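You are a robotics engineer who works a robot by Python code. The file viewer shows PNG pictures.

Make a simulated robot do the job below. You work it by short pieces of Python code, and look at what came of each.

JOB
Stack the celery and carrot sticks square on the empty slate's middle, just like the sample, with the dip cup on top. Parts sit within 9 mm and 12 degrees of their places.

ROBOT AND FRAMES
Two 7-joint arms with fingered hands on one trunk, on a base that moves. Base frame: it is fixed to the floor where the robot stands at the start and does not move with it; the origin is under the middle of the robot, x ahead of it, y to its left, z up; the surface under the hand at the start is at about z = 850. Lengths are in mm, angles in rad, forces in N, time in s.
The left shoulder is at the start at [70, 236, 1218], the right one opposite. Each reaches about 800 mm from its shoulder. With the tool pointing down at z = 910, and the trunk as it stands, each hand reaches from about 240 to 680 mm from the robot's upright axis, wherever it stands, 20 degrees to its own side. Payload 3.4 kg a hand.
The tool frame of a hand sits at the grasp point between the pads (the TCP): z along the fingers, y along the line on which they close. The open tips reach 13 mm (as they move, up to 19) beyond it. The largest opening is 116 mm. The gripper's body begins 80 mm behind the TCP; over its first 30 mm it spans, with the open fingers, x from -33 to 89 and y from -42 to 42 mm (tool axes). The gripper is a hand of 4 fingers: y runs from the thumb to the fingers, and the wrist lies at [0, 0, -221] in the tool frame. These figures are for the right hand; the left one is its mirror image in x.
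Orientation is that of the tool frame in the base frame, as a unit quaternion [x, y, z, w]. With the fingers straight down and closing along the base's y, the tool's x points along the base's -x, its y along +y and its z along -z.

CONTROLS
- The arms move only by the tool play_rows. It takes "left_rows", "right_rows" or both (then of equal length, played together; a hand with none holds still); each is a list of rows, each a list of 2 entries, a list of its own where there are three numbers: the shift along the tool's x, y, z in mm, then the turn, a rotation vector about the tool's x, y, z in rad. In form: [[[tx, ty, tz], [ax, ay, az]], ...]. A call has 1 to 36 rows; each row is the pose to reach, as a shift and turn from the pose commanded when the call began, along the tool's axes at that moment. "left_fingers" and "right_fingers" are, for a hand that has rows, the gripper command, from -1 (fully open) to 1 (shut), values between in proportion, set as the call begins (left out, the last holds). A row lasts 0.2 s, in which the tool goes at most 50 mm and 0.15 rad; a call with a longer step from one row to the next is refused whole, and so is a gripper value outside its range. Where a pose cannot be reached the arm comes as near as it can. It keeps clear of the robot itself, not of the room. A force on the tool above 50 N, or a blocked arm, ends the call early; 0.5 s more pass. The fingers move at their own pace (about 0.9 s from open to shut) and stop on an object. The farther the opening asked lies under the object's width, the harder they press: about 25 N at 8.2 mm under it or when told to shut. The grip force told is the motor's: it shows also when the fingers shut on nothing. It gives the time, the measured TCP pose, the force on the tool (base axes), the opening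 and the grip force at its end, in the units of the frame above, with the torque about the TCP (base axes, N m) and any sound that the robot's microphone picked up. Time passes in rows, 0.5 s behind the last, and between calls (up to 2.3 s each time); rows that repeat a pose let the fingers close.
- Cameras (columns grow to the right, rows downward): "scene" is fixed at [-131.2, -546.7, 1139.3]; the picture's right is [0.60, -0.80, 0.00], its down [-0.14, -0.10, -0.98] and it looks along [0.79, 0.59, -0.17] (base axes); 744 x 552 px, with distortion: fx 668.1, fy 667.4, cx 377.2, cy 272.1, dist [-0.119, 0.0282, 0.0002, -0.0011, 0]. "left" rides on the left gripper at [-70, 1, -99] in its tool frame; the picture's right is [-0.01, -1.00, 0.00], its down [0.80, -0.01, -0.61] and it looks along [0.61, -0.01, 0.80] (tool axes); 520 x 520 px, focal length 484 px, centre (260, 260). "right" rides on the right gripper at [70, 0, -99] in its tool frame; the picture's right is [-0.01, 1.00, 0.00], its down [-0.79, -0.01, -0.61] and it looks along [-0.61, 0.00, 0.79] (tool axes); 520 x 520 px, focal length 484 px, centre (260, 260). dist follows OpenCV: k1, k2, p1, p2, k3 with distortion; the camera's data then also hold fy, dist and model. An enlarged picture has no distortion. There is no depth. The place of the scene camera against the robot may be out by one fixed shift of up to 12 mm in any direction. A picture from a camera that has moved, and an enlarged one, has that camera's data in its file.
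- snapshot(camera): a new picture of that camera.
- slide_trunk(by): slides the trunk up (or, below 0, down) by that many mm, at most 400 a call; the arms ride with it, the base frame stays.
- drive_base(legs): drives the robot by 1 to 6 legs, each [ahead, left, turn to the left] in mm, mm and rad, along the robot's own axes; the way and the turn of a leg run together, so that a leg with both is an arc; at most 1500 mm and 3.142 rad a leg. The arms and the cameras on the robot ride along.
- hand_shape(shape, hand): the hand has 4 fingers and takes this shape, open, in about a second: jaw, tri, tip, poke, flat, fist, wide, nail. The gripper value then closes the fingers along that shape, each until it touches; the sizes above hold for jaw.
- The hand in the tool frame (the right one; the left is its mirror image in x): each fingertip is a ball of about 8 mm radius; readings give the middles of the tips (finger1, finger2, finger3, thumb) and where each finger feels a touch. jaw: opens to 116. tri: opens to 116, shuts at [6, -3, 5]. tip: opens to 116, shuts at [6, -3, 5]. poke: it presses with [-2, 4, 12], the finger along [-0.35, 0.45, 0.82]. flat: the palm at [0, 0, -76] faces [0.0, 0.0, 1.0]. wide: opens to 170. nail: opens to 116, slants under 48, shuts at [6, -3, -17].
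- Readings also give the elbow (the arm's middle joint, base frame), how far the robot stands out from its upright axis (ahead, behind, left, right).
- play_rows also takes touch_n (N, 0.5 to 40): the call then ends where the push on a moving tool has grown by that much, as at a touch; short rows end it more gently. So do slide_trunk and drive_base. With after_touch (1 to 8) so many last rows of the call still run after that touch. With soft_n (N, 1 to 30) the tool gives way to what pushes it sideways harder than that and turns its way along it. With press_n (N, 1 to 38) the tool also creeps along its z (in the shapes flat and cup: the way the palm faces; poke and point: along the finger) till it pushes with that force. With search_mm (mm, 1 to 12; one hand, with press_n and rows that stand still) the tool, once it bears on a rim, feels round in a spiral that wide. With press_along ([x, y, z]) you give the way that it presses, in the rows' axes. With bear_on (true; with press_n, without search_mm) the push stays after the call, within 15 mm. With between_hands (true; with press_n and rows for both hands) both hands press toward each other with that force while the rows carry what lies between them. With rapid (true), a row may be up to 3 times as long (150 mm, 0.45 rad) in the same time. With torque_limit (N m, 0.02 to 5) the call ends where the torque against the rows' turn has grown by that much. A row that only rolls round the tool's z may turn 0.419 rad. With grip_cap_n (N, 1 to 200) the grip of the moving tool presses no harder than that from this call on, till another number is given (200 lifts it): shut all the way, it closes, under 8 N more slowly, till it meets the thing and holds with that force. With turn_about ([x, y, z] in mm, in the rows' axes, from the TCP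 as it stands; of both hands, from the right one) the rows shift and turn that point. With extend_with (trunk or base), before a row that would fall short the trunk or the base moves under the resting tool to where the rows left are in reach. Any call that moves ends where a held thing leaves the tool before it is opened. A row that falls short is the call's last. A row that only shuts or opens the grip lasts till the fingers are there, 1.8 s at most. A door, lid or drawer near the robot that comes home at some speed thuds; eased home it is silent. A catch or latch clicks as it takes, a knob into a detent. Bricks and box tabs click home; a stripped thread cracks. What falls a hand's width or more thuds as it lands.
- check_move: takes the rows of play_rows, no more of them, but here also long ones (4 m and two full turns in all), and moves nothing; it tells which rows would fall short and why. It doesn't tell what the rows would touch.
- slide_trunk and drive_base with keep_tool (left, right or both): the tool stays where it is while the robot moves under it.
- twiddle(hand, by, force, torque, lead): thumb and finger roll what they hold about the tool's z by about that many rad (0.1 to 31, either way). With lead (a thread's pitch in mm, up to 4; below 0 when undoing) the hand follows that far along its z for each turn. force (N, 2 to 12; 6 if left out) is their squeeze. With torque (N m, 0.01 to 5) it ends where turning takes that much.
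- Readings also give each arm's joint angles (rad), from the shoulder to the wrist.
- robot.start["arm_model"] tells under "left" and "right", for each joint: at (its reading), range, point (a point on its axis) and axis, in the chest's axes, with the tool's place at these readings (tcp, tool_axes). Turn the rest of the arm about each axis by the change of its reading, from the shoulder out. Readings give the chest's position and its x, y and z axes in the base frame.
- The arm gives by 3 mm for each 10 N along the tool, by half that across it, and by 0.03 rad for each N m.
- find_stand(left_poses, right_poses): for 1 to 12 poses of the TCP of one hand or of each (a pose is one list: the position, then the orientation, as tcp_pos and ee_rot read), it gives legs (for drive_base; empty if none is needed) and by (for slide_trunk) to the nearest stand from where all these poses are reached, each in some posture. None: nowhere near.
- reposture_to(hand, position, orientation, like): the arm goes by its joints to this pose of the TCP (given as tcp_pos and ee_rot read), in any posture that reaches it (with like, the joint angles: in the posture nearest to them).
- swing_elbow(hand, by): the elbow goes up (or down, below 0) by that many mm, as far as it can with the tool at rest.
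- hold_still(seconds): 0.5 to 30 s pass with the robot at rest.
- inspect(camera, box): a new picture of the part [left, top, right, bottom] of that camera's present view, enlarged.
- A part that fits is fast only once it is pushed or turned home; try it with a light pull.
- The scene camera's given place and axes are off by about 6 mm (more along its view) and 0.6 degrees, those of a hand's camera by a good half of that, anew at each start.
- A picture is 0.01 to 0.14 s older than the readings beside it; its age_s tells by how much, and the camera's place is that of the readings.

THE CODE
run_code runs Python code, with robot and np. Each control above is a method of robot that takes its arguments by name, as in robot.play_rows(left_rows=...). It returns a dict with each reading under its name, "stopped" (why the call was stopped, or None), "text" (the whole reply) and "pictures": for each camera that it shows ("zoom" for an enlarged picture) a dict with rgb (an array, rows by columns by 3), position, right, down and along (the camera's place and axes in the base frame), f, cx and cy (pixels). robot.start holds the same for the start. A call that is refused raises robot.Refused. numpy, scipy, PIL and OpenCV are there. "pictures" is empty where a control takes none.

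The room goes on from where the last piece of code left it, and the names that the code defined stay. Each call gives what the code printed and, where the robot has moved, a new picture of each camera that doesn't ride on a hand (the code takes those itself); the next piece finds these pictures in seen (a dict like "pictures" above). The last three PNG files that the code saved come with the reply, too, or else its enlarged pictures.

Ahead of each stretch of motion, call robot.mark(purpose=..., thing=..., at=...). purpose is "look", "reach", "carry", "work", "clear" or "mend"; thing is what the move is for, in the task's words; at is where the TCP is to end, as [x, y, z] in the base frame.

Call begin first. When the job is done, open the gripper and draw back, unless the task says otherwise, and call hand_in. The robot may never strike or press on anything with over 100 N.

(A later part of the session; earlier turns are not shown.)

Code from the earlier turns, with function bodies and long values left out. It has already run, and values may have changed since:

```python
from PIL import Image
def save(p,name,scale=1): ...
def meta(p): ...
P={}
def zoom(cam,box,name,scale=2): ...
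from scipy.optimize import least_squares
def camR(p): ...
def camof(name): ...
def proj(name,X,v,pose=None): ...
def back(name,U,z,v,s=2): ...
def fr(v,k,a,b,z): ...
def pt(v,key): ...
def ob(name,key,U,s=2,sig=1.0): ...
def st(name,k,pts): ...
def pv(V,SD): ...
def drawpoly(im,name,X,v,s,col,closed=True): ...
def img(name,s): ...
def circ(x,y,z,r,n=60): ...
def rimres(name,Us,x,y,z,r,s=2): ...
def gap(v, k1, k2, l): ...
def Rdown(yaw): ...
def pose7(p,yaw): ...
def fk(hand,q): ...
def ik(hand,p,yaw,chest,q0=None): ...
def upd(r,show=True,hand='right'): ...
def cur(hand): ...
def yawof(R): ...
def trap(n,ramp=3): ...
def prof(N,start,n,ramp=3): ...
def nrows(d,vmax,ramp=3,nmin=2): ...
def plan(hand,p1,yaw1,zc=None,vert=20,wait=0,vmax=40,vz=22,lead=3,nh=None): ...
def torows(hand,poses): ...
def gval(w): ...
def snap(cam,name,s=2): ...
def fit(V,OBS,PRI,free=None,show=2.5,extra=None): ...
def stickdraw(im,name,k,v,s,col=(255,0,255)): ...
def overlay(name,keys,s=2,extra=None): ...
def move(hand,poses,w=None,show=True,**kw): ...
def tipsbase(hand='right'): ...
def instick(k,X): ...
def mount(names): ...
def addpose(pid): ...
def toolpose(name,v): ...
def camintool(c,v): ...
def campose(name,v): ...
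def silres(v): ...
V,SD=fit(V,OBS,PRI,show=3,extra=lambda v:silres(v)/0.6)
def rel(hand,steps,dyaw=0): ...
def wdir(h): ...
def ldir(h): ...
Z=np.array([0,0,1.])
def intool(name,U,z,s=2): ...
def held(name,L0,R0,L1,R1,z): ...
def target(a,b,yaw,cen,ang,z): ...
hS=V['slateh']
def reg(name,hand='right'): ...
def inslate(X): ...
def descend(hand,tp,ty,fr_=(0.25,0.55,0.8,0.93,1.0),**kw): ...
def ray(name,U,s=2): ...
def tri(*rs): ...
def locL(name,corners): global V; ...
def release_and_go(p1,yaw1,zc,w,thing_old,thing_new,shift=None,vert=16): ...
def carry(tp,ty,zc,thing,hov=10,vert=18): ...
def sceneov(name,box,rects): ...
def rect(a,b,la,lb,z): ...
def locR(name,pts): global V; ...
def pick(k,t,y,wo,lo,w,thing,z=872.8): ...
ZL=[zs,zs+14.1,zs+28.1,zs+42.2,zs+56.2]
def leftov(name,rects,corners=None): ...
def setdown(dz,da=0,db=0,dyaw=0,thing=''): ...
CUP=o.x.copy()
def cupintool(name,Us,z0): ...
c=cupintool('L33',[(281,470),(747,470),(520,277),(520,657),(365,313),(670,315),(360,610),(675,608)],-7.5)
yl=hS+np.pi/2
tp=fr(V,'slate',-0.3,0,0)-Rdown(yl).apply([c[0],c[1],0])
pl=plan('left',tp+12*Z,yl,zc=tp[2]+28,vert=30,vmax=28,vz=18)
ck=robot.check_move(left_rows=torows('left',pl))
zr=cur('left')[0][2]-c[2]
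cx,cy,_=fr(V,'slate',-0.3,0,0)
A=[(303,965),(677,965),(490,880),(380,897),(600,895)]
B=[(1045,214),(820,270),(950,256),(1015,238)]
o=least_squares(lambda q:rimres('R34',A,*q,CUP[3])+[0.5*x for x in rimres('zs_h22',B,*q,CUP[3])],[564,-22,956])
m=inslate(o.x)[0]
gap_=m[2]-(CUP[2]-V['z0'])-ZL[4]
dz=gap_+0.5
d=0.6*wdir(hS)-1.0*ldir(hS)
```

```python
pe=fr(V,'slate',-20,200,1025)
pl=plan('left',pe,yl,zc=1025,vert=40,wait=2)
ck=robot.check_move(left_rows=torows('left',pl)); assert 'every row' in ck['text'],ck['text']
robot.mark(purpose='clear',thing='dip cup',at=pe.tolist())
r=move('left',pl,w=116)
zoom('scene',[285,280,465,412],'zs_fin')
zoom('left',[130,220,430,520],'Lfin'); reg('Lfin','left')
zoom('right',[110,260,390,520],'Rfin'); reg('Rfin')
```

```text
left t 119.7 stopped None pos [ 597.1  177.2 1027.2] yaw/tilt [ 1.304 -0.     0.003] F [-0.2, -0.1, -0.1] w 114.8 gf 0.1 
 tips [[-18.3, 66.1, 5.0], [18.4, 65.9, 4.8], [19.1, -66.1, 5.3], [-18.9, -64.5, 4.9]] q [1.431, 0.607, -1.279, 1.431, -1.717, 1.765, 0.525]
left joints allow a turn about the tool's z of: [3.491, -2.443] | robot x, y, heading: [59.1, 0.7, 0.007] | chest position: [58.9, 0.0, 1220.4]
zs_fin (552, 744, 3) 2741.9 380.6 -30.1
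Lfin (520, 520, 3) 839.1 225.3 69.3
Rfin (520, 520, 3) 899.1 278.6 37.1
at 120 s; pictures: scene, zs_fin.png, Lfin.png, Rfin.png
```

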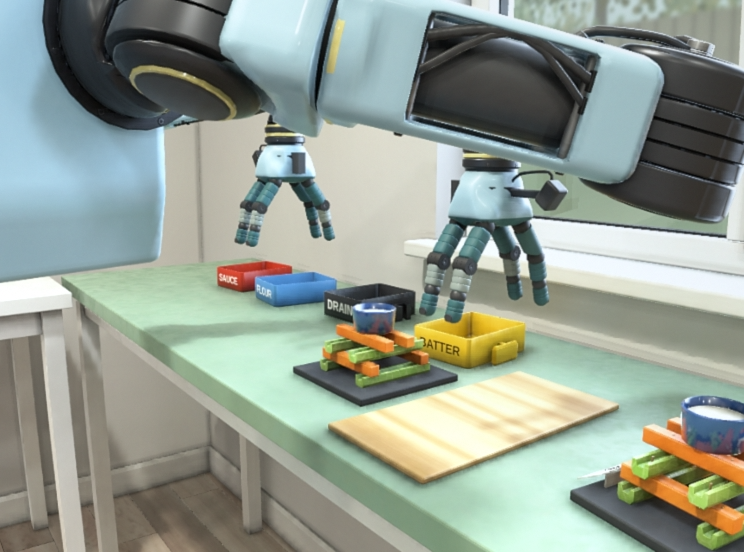

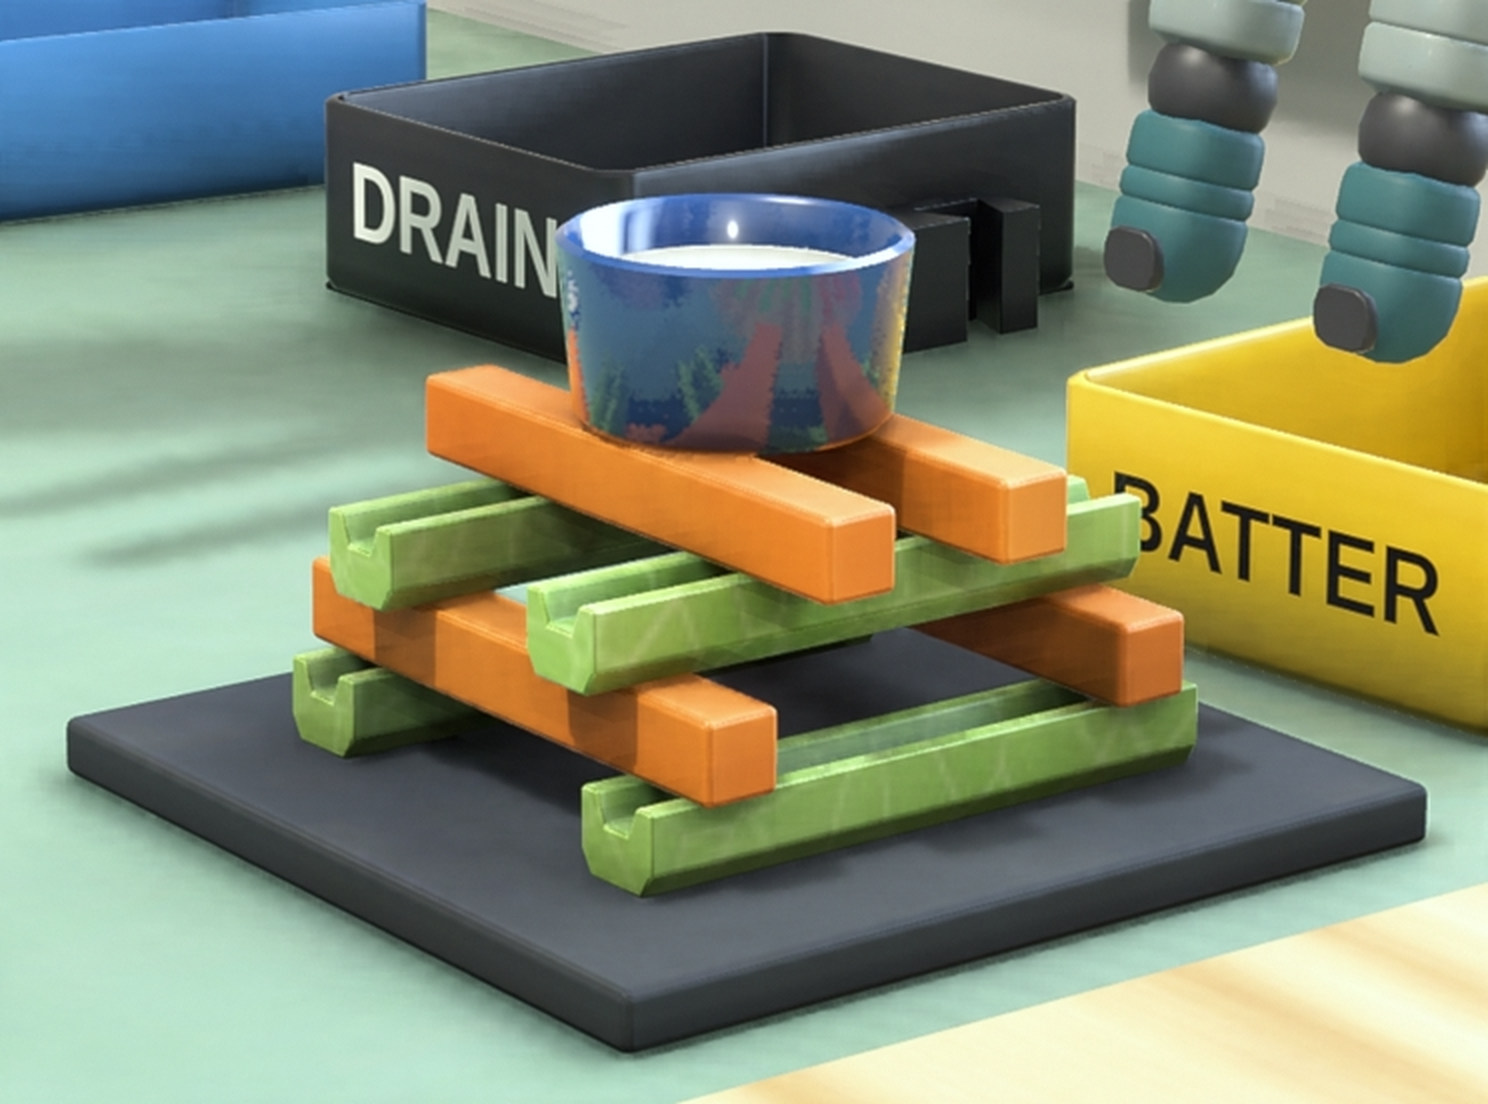

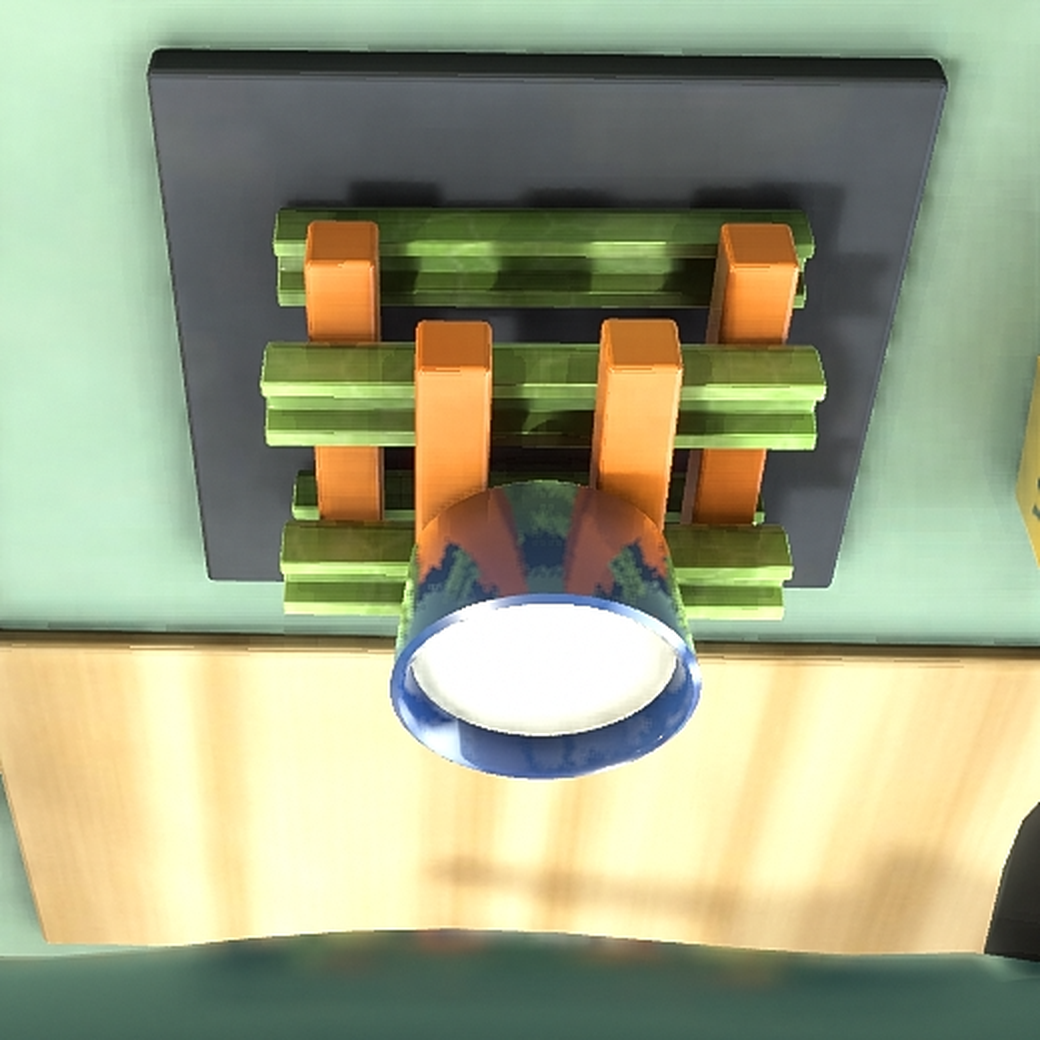

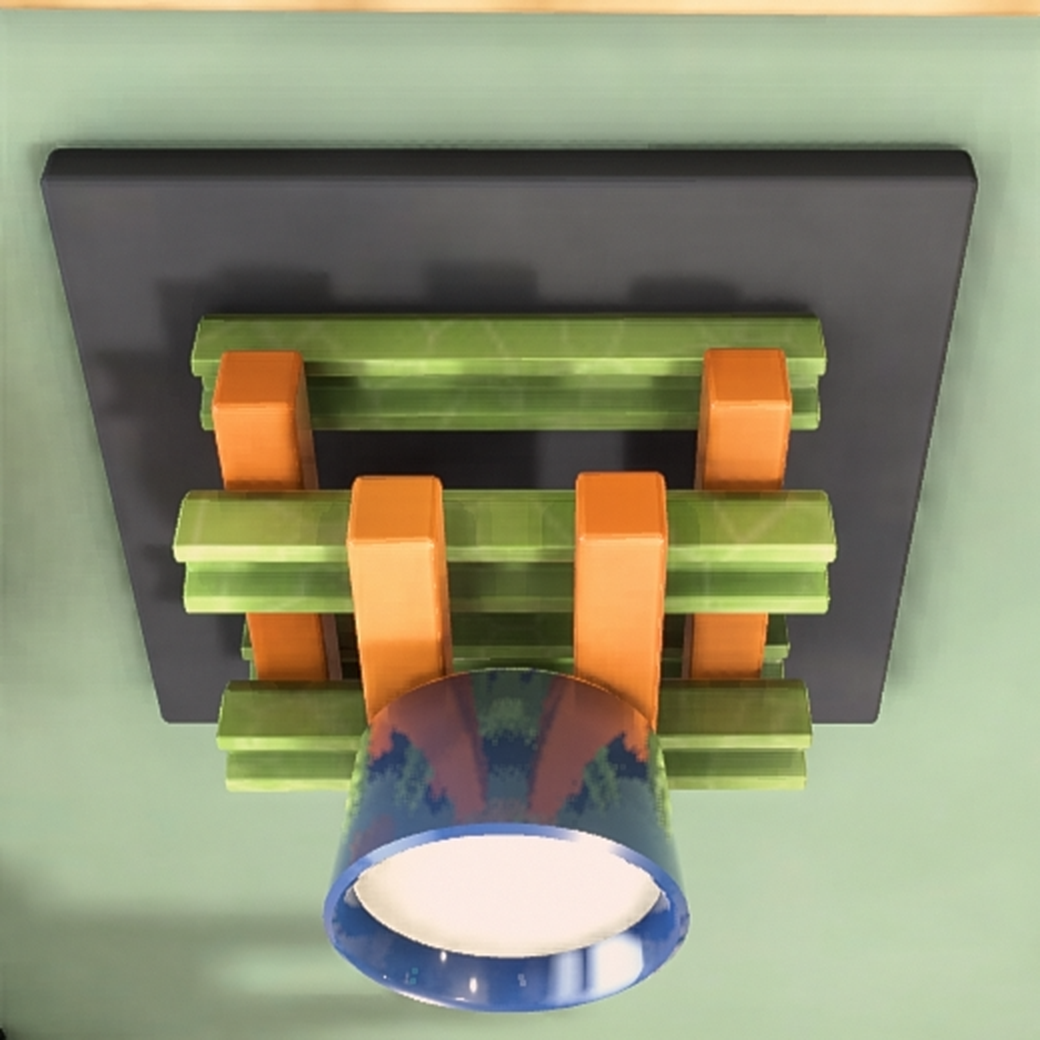

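```python
locR('Rfin',{('slate',1,-1,1):(40,183),('slate',-1,-1,1):(979,182),('slate',-1,1,1):(876,723),('slate',1,1,1):(163,722)})
locL('Lfin',{(-1,1):(146,73),(1,1):(949,85),(1,-1):(830,588),(-1,-1):(208,580)})
def pts(name,Us,z): return inslate(np.array([back(name,U,z,V) for U in Us]))[:,:2]
def rep(lbl,e0,e1,off,want):
    c=(e0+e1)/2+off; u=e1-e0; a=np.degrees(np.arctan2(u[1],u[0])); a=(a+45)%90-45
    print(lbl,'centre',c.round(1),'want',want,'off %.1f mm, %.1f deg'%(np.linalg.norm(c-want),a))
rep('L1 left',*pts('Lfin',[(273,239),(815,244)],ZL[1]),[0,-8.8],[0,40])
rep('L1 right',*pts('Rfin',[(191,358),(827,356)],ZL[1]),[0,8.8],[0,-40])
rep('L2 near',pts('Rfin',[(749,402)],ZL[2])[0],pts('Lfin',[(341,262)],ZL[2])[0],0,[-40,0])
rep('L2 far',pts('Rfin',[(253,404)],ZL[2])[0],pts('Lfin',[(766,264)],ZL[2])[0],0,[40,0])
rep('L3 left',*pts('Lfin',[(260,381),(827,385)],ZL[3]),[0,-8.8],[0,28])
rep('L3 right',*pts('Rfin',[(173,544),(836,545)],ZL[3]),[0,8.8],[0,-28])
rep('L4 near',pts('Rfin',[(623,538)],ZL[4])[0],pts('Lfin',[(453,369)],ZL[4])[0],0,[-16,0])
rep('L4 far',pts('Rfin',[(391,541)],ZL[4])[0],pts('Lfin',[(645,367)],ZL[4])[0],0,[16,0])
o=least_squares(lambda q:rimres('Rfin',[(323,915),(690,915),(505,823),(505,1011)],*q,CUP[3])+rimres('Lfin',[(390,686),(702,688),(547,593),(547,779)],*q,CUP[3]),[562,-21,946]); print('cup',inslate(o.x),o.fun.round(1))
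# anything else moved? compare first and last scene pictures
a=P['scene0']['rgb']; b=robot.snapshot(camera='scene')['pictures']['scene']['rgb']
Image.fromarray(np.vstack([a[240:,190:],b[240:,190:]]).astype(np.uint8)).resize((1108,1248),Image.LANCZOS).save('cmp.png')
```

```text
rms 0.594167867576174
tool [ 495.7 -221.1  995.7] reading [ 495.6 -220.1  995.4] yaw 1.307
rms 0.26934935209553096
L1 left centre [ 0.1 40.2] want [0, 40] off 0.2 mm, 0.3 deg
L1 right centre [  0. -43.] want [0, -40] off 3.0 mm, 0.2 deg
L2 near centre [-40.   -0.3] want [-40, 0] off 0.3 mm, 0.1 deg
L2 far centre [42.1  0.3] want [40, 0] off 2.1 mm, -0.2 deg
L3 left centre [-0.6 28.3] want [0, 28] off 0.6 mm, 0.4 deg
L3 right centre [  0.4 -28.2] want [0, -28] off 0.4 mm, -0.2 deg
L4 near centre [-18.3  -0.8] want [-16, 0] off 2.5 mm, -0.1 deg
L4 far centre [16.7  0. ] want [16, 0] off 0.7 mm, 0.3 deg
cup [[-2.000e-01  8.000e-01  9.466e+02]] [0.1 0.3 0.3 0.3 0.1 0.2 0.3 0.2]
at 120 s; pictures: cmp.png
```

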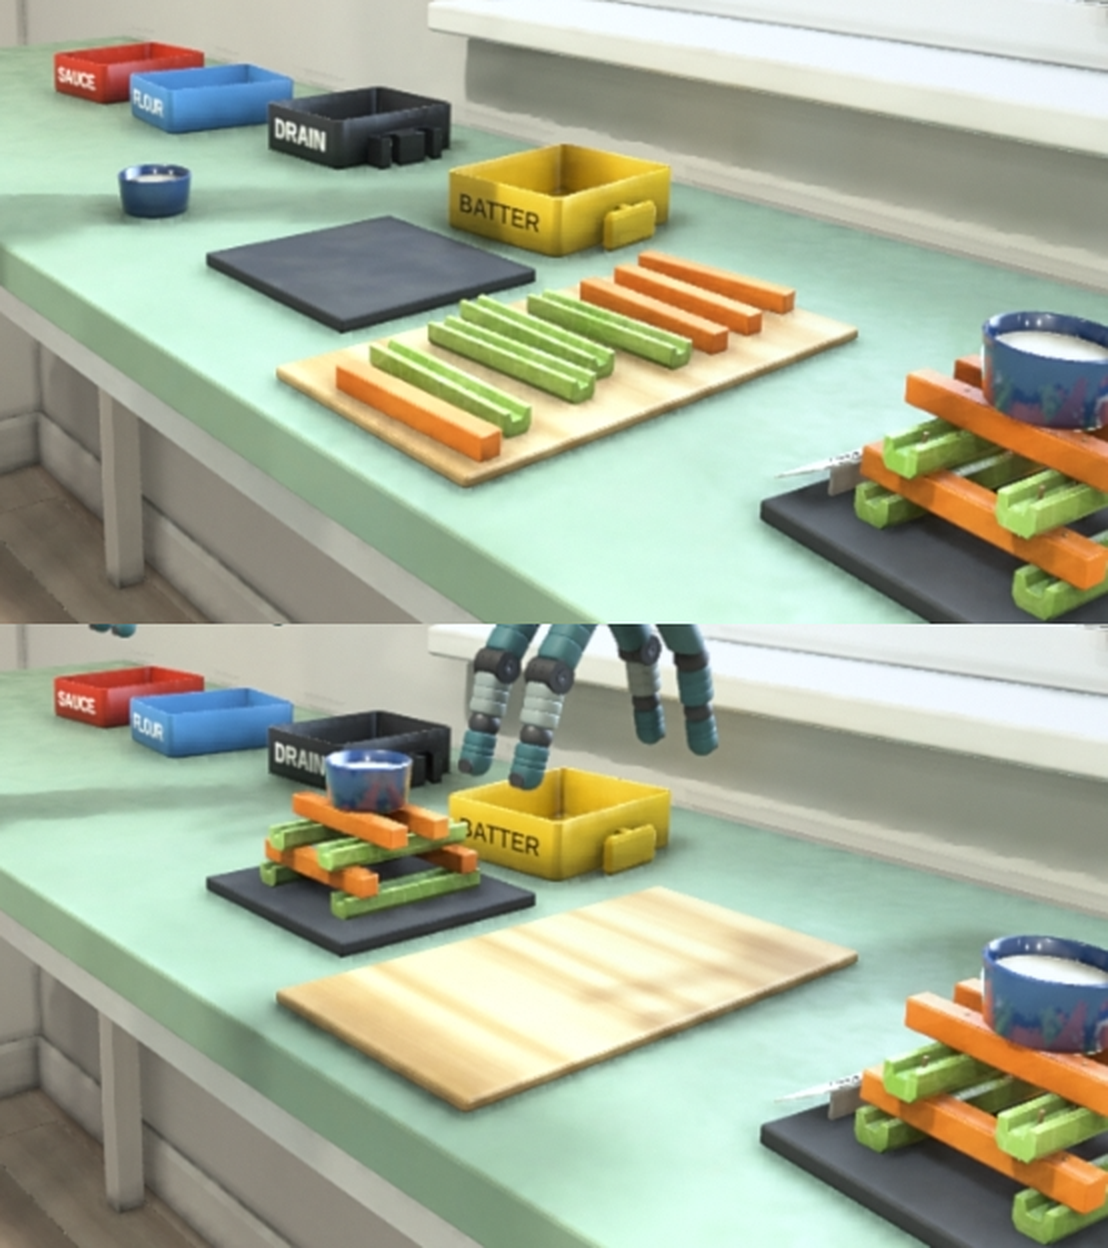

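Request:
hand_in()

```text
Handed in.
```

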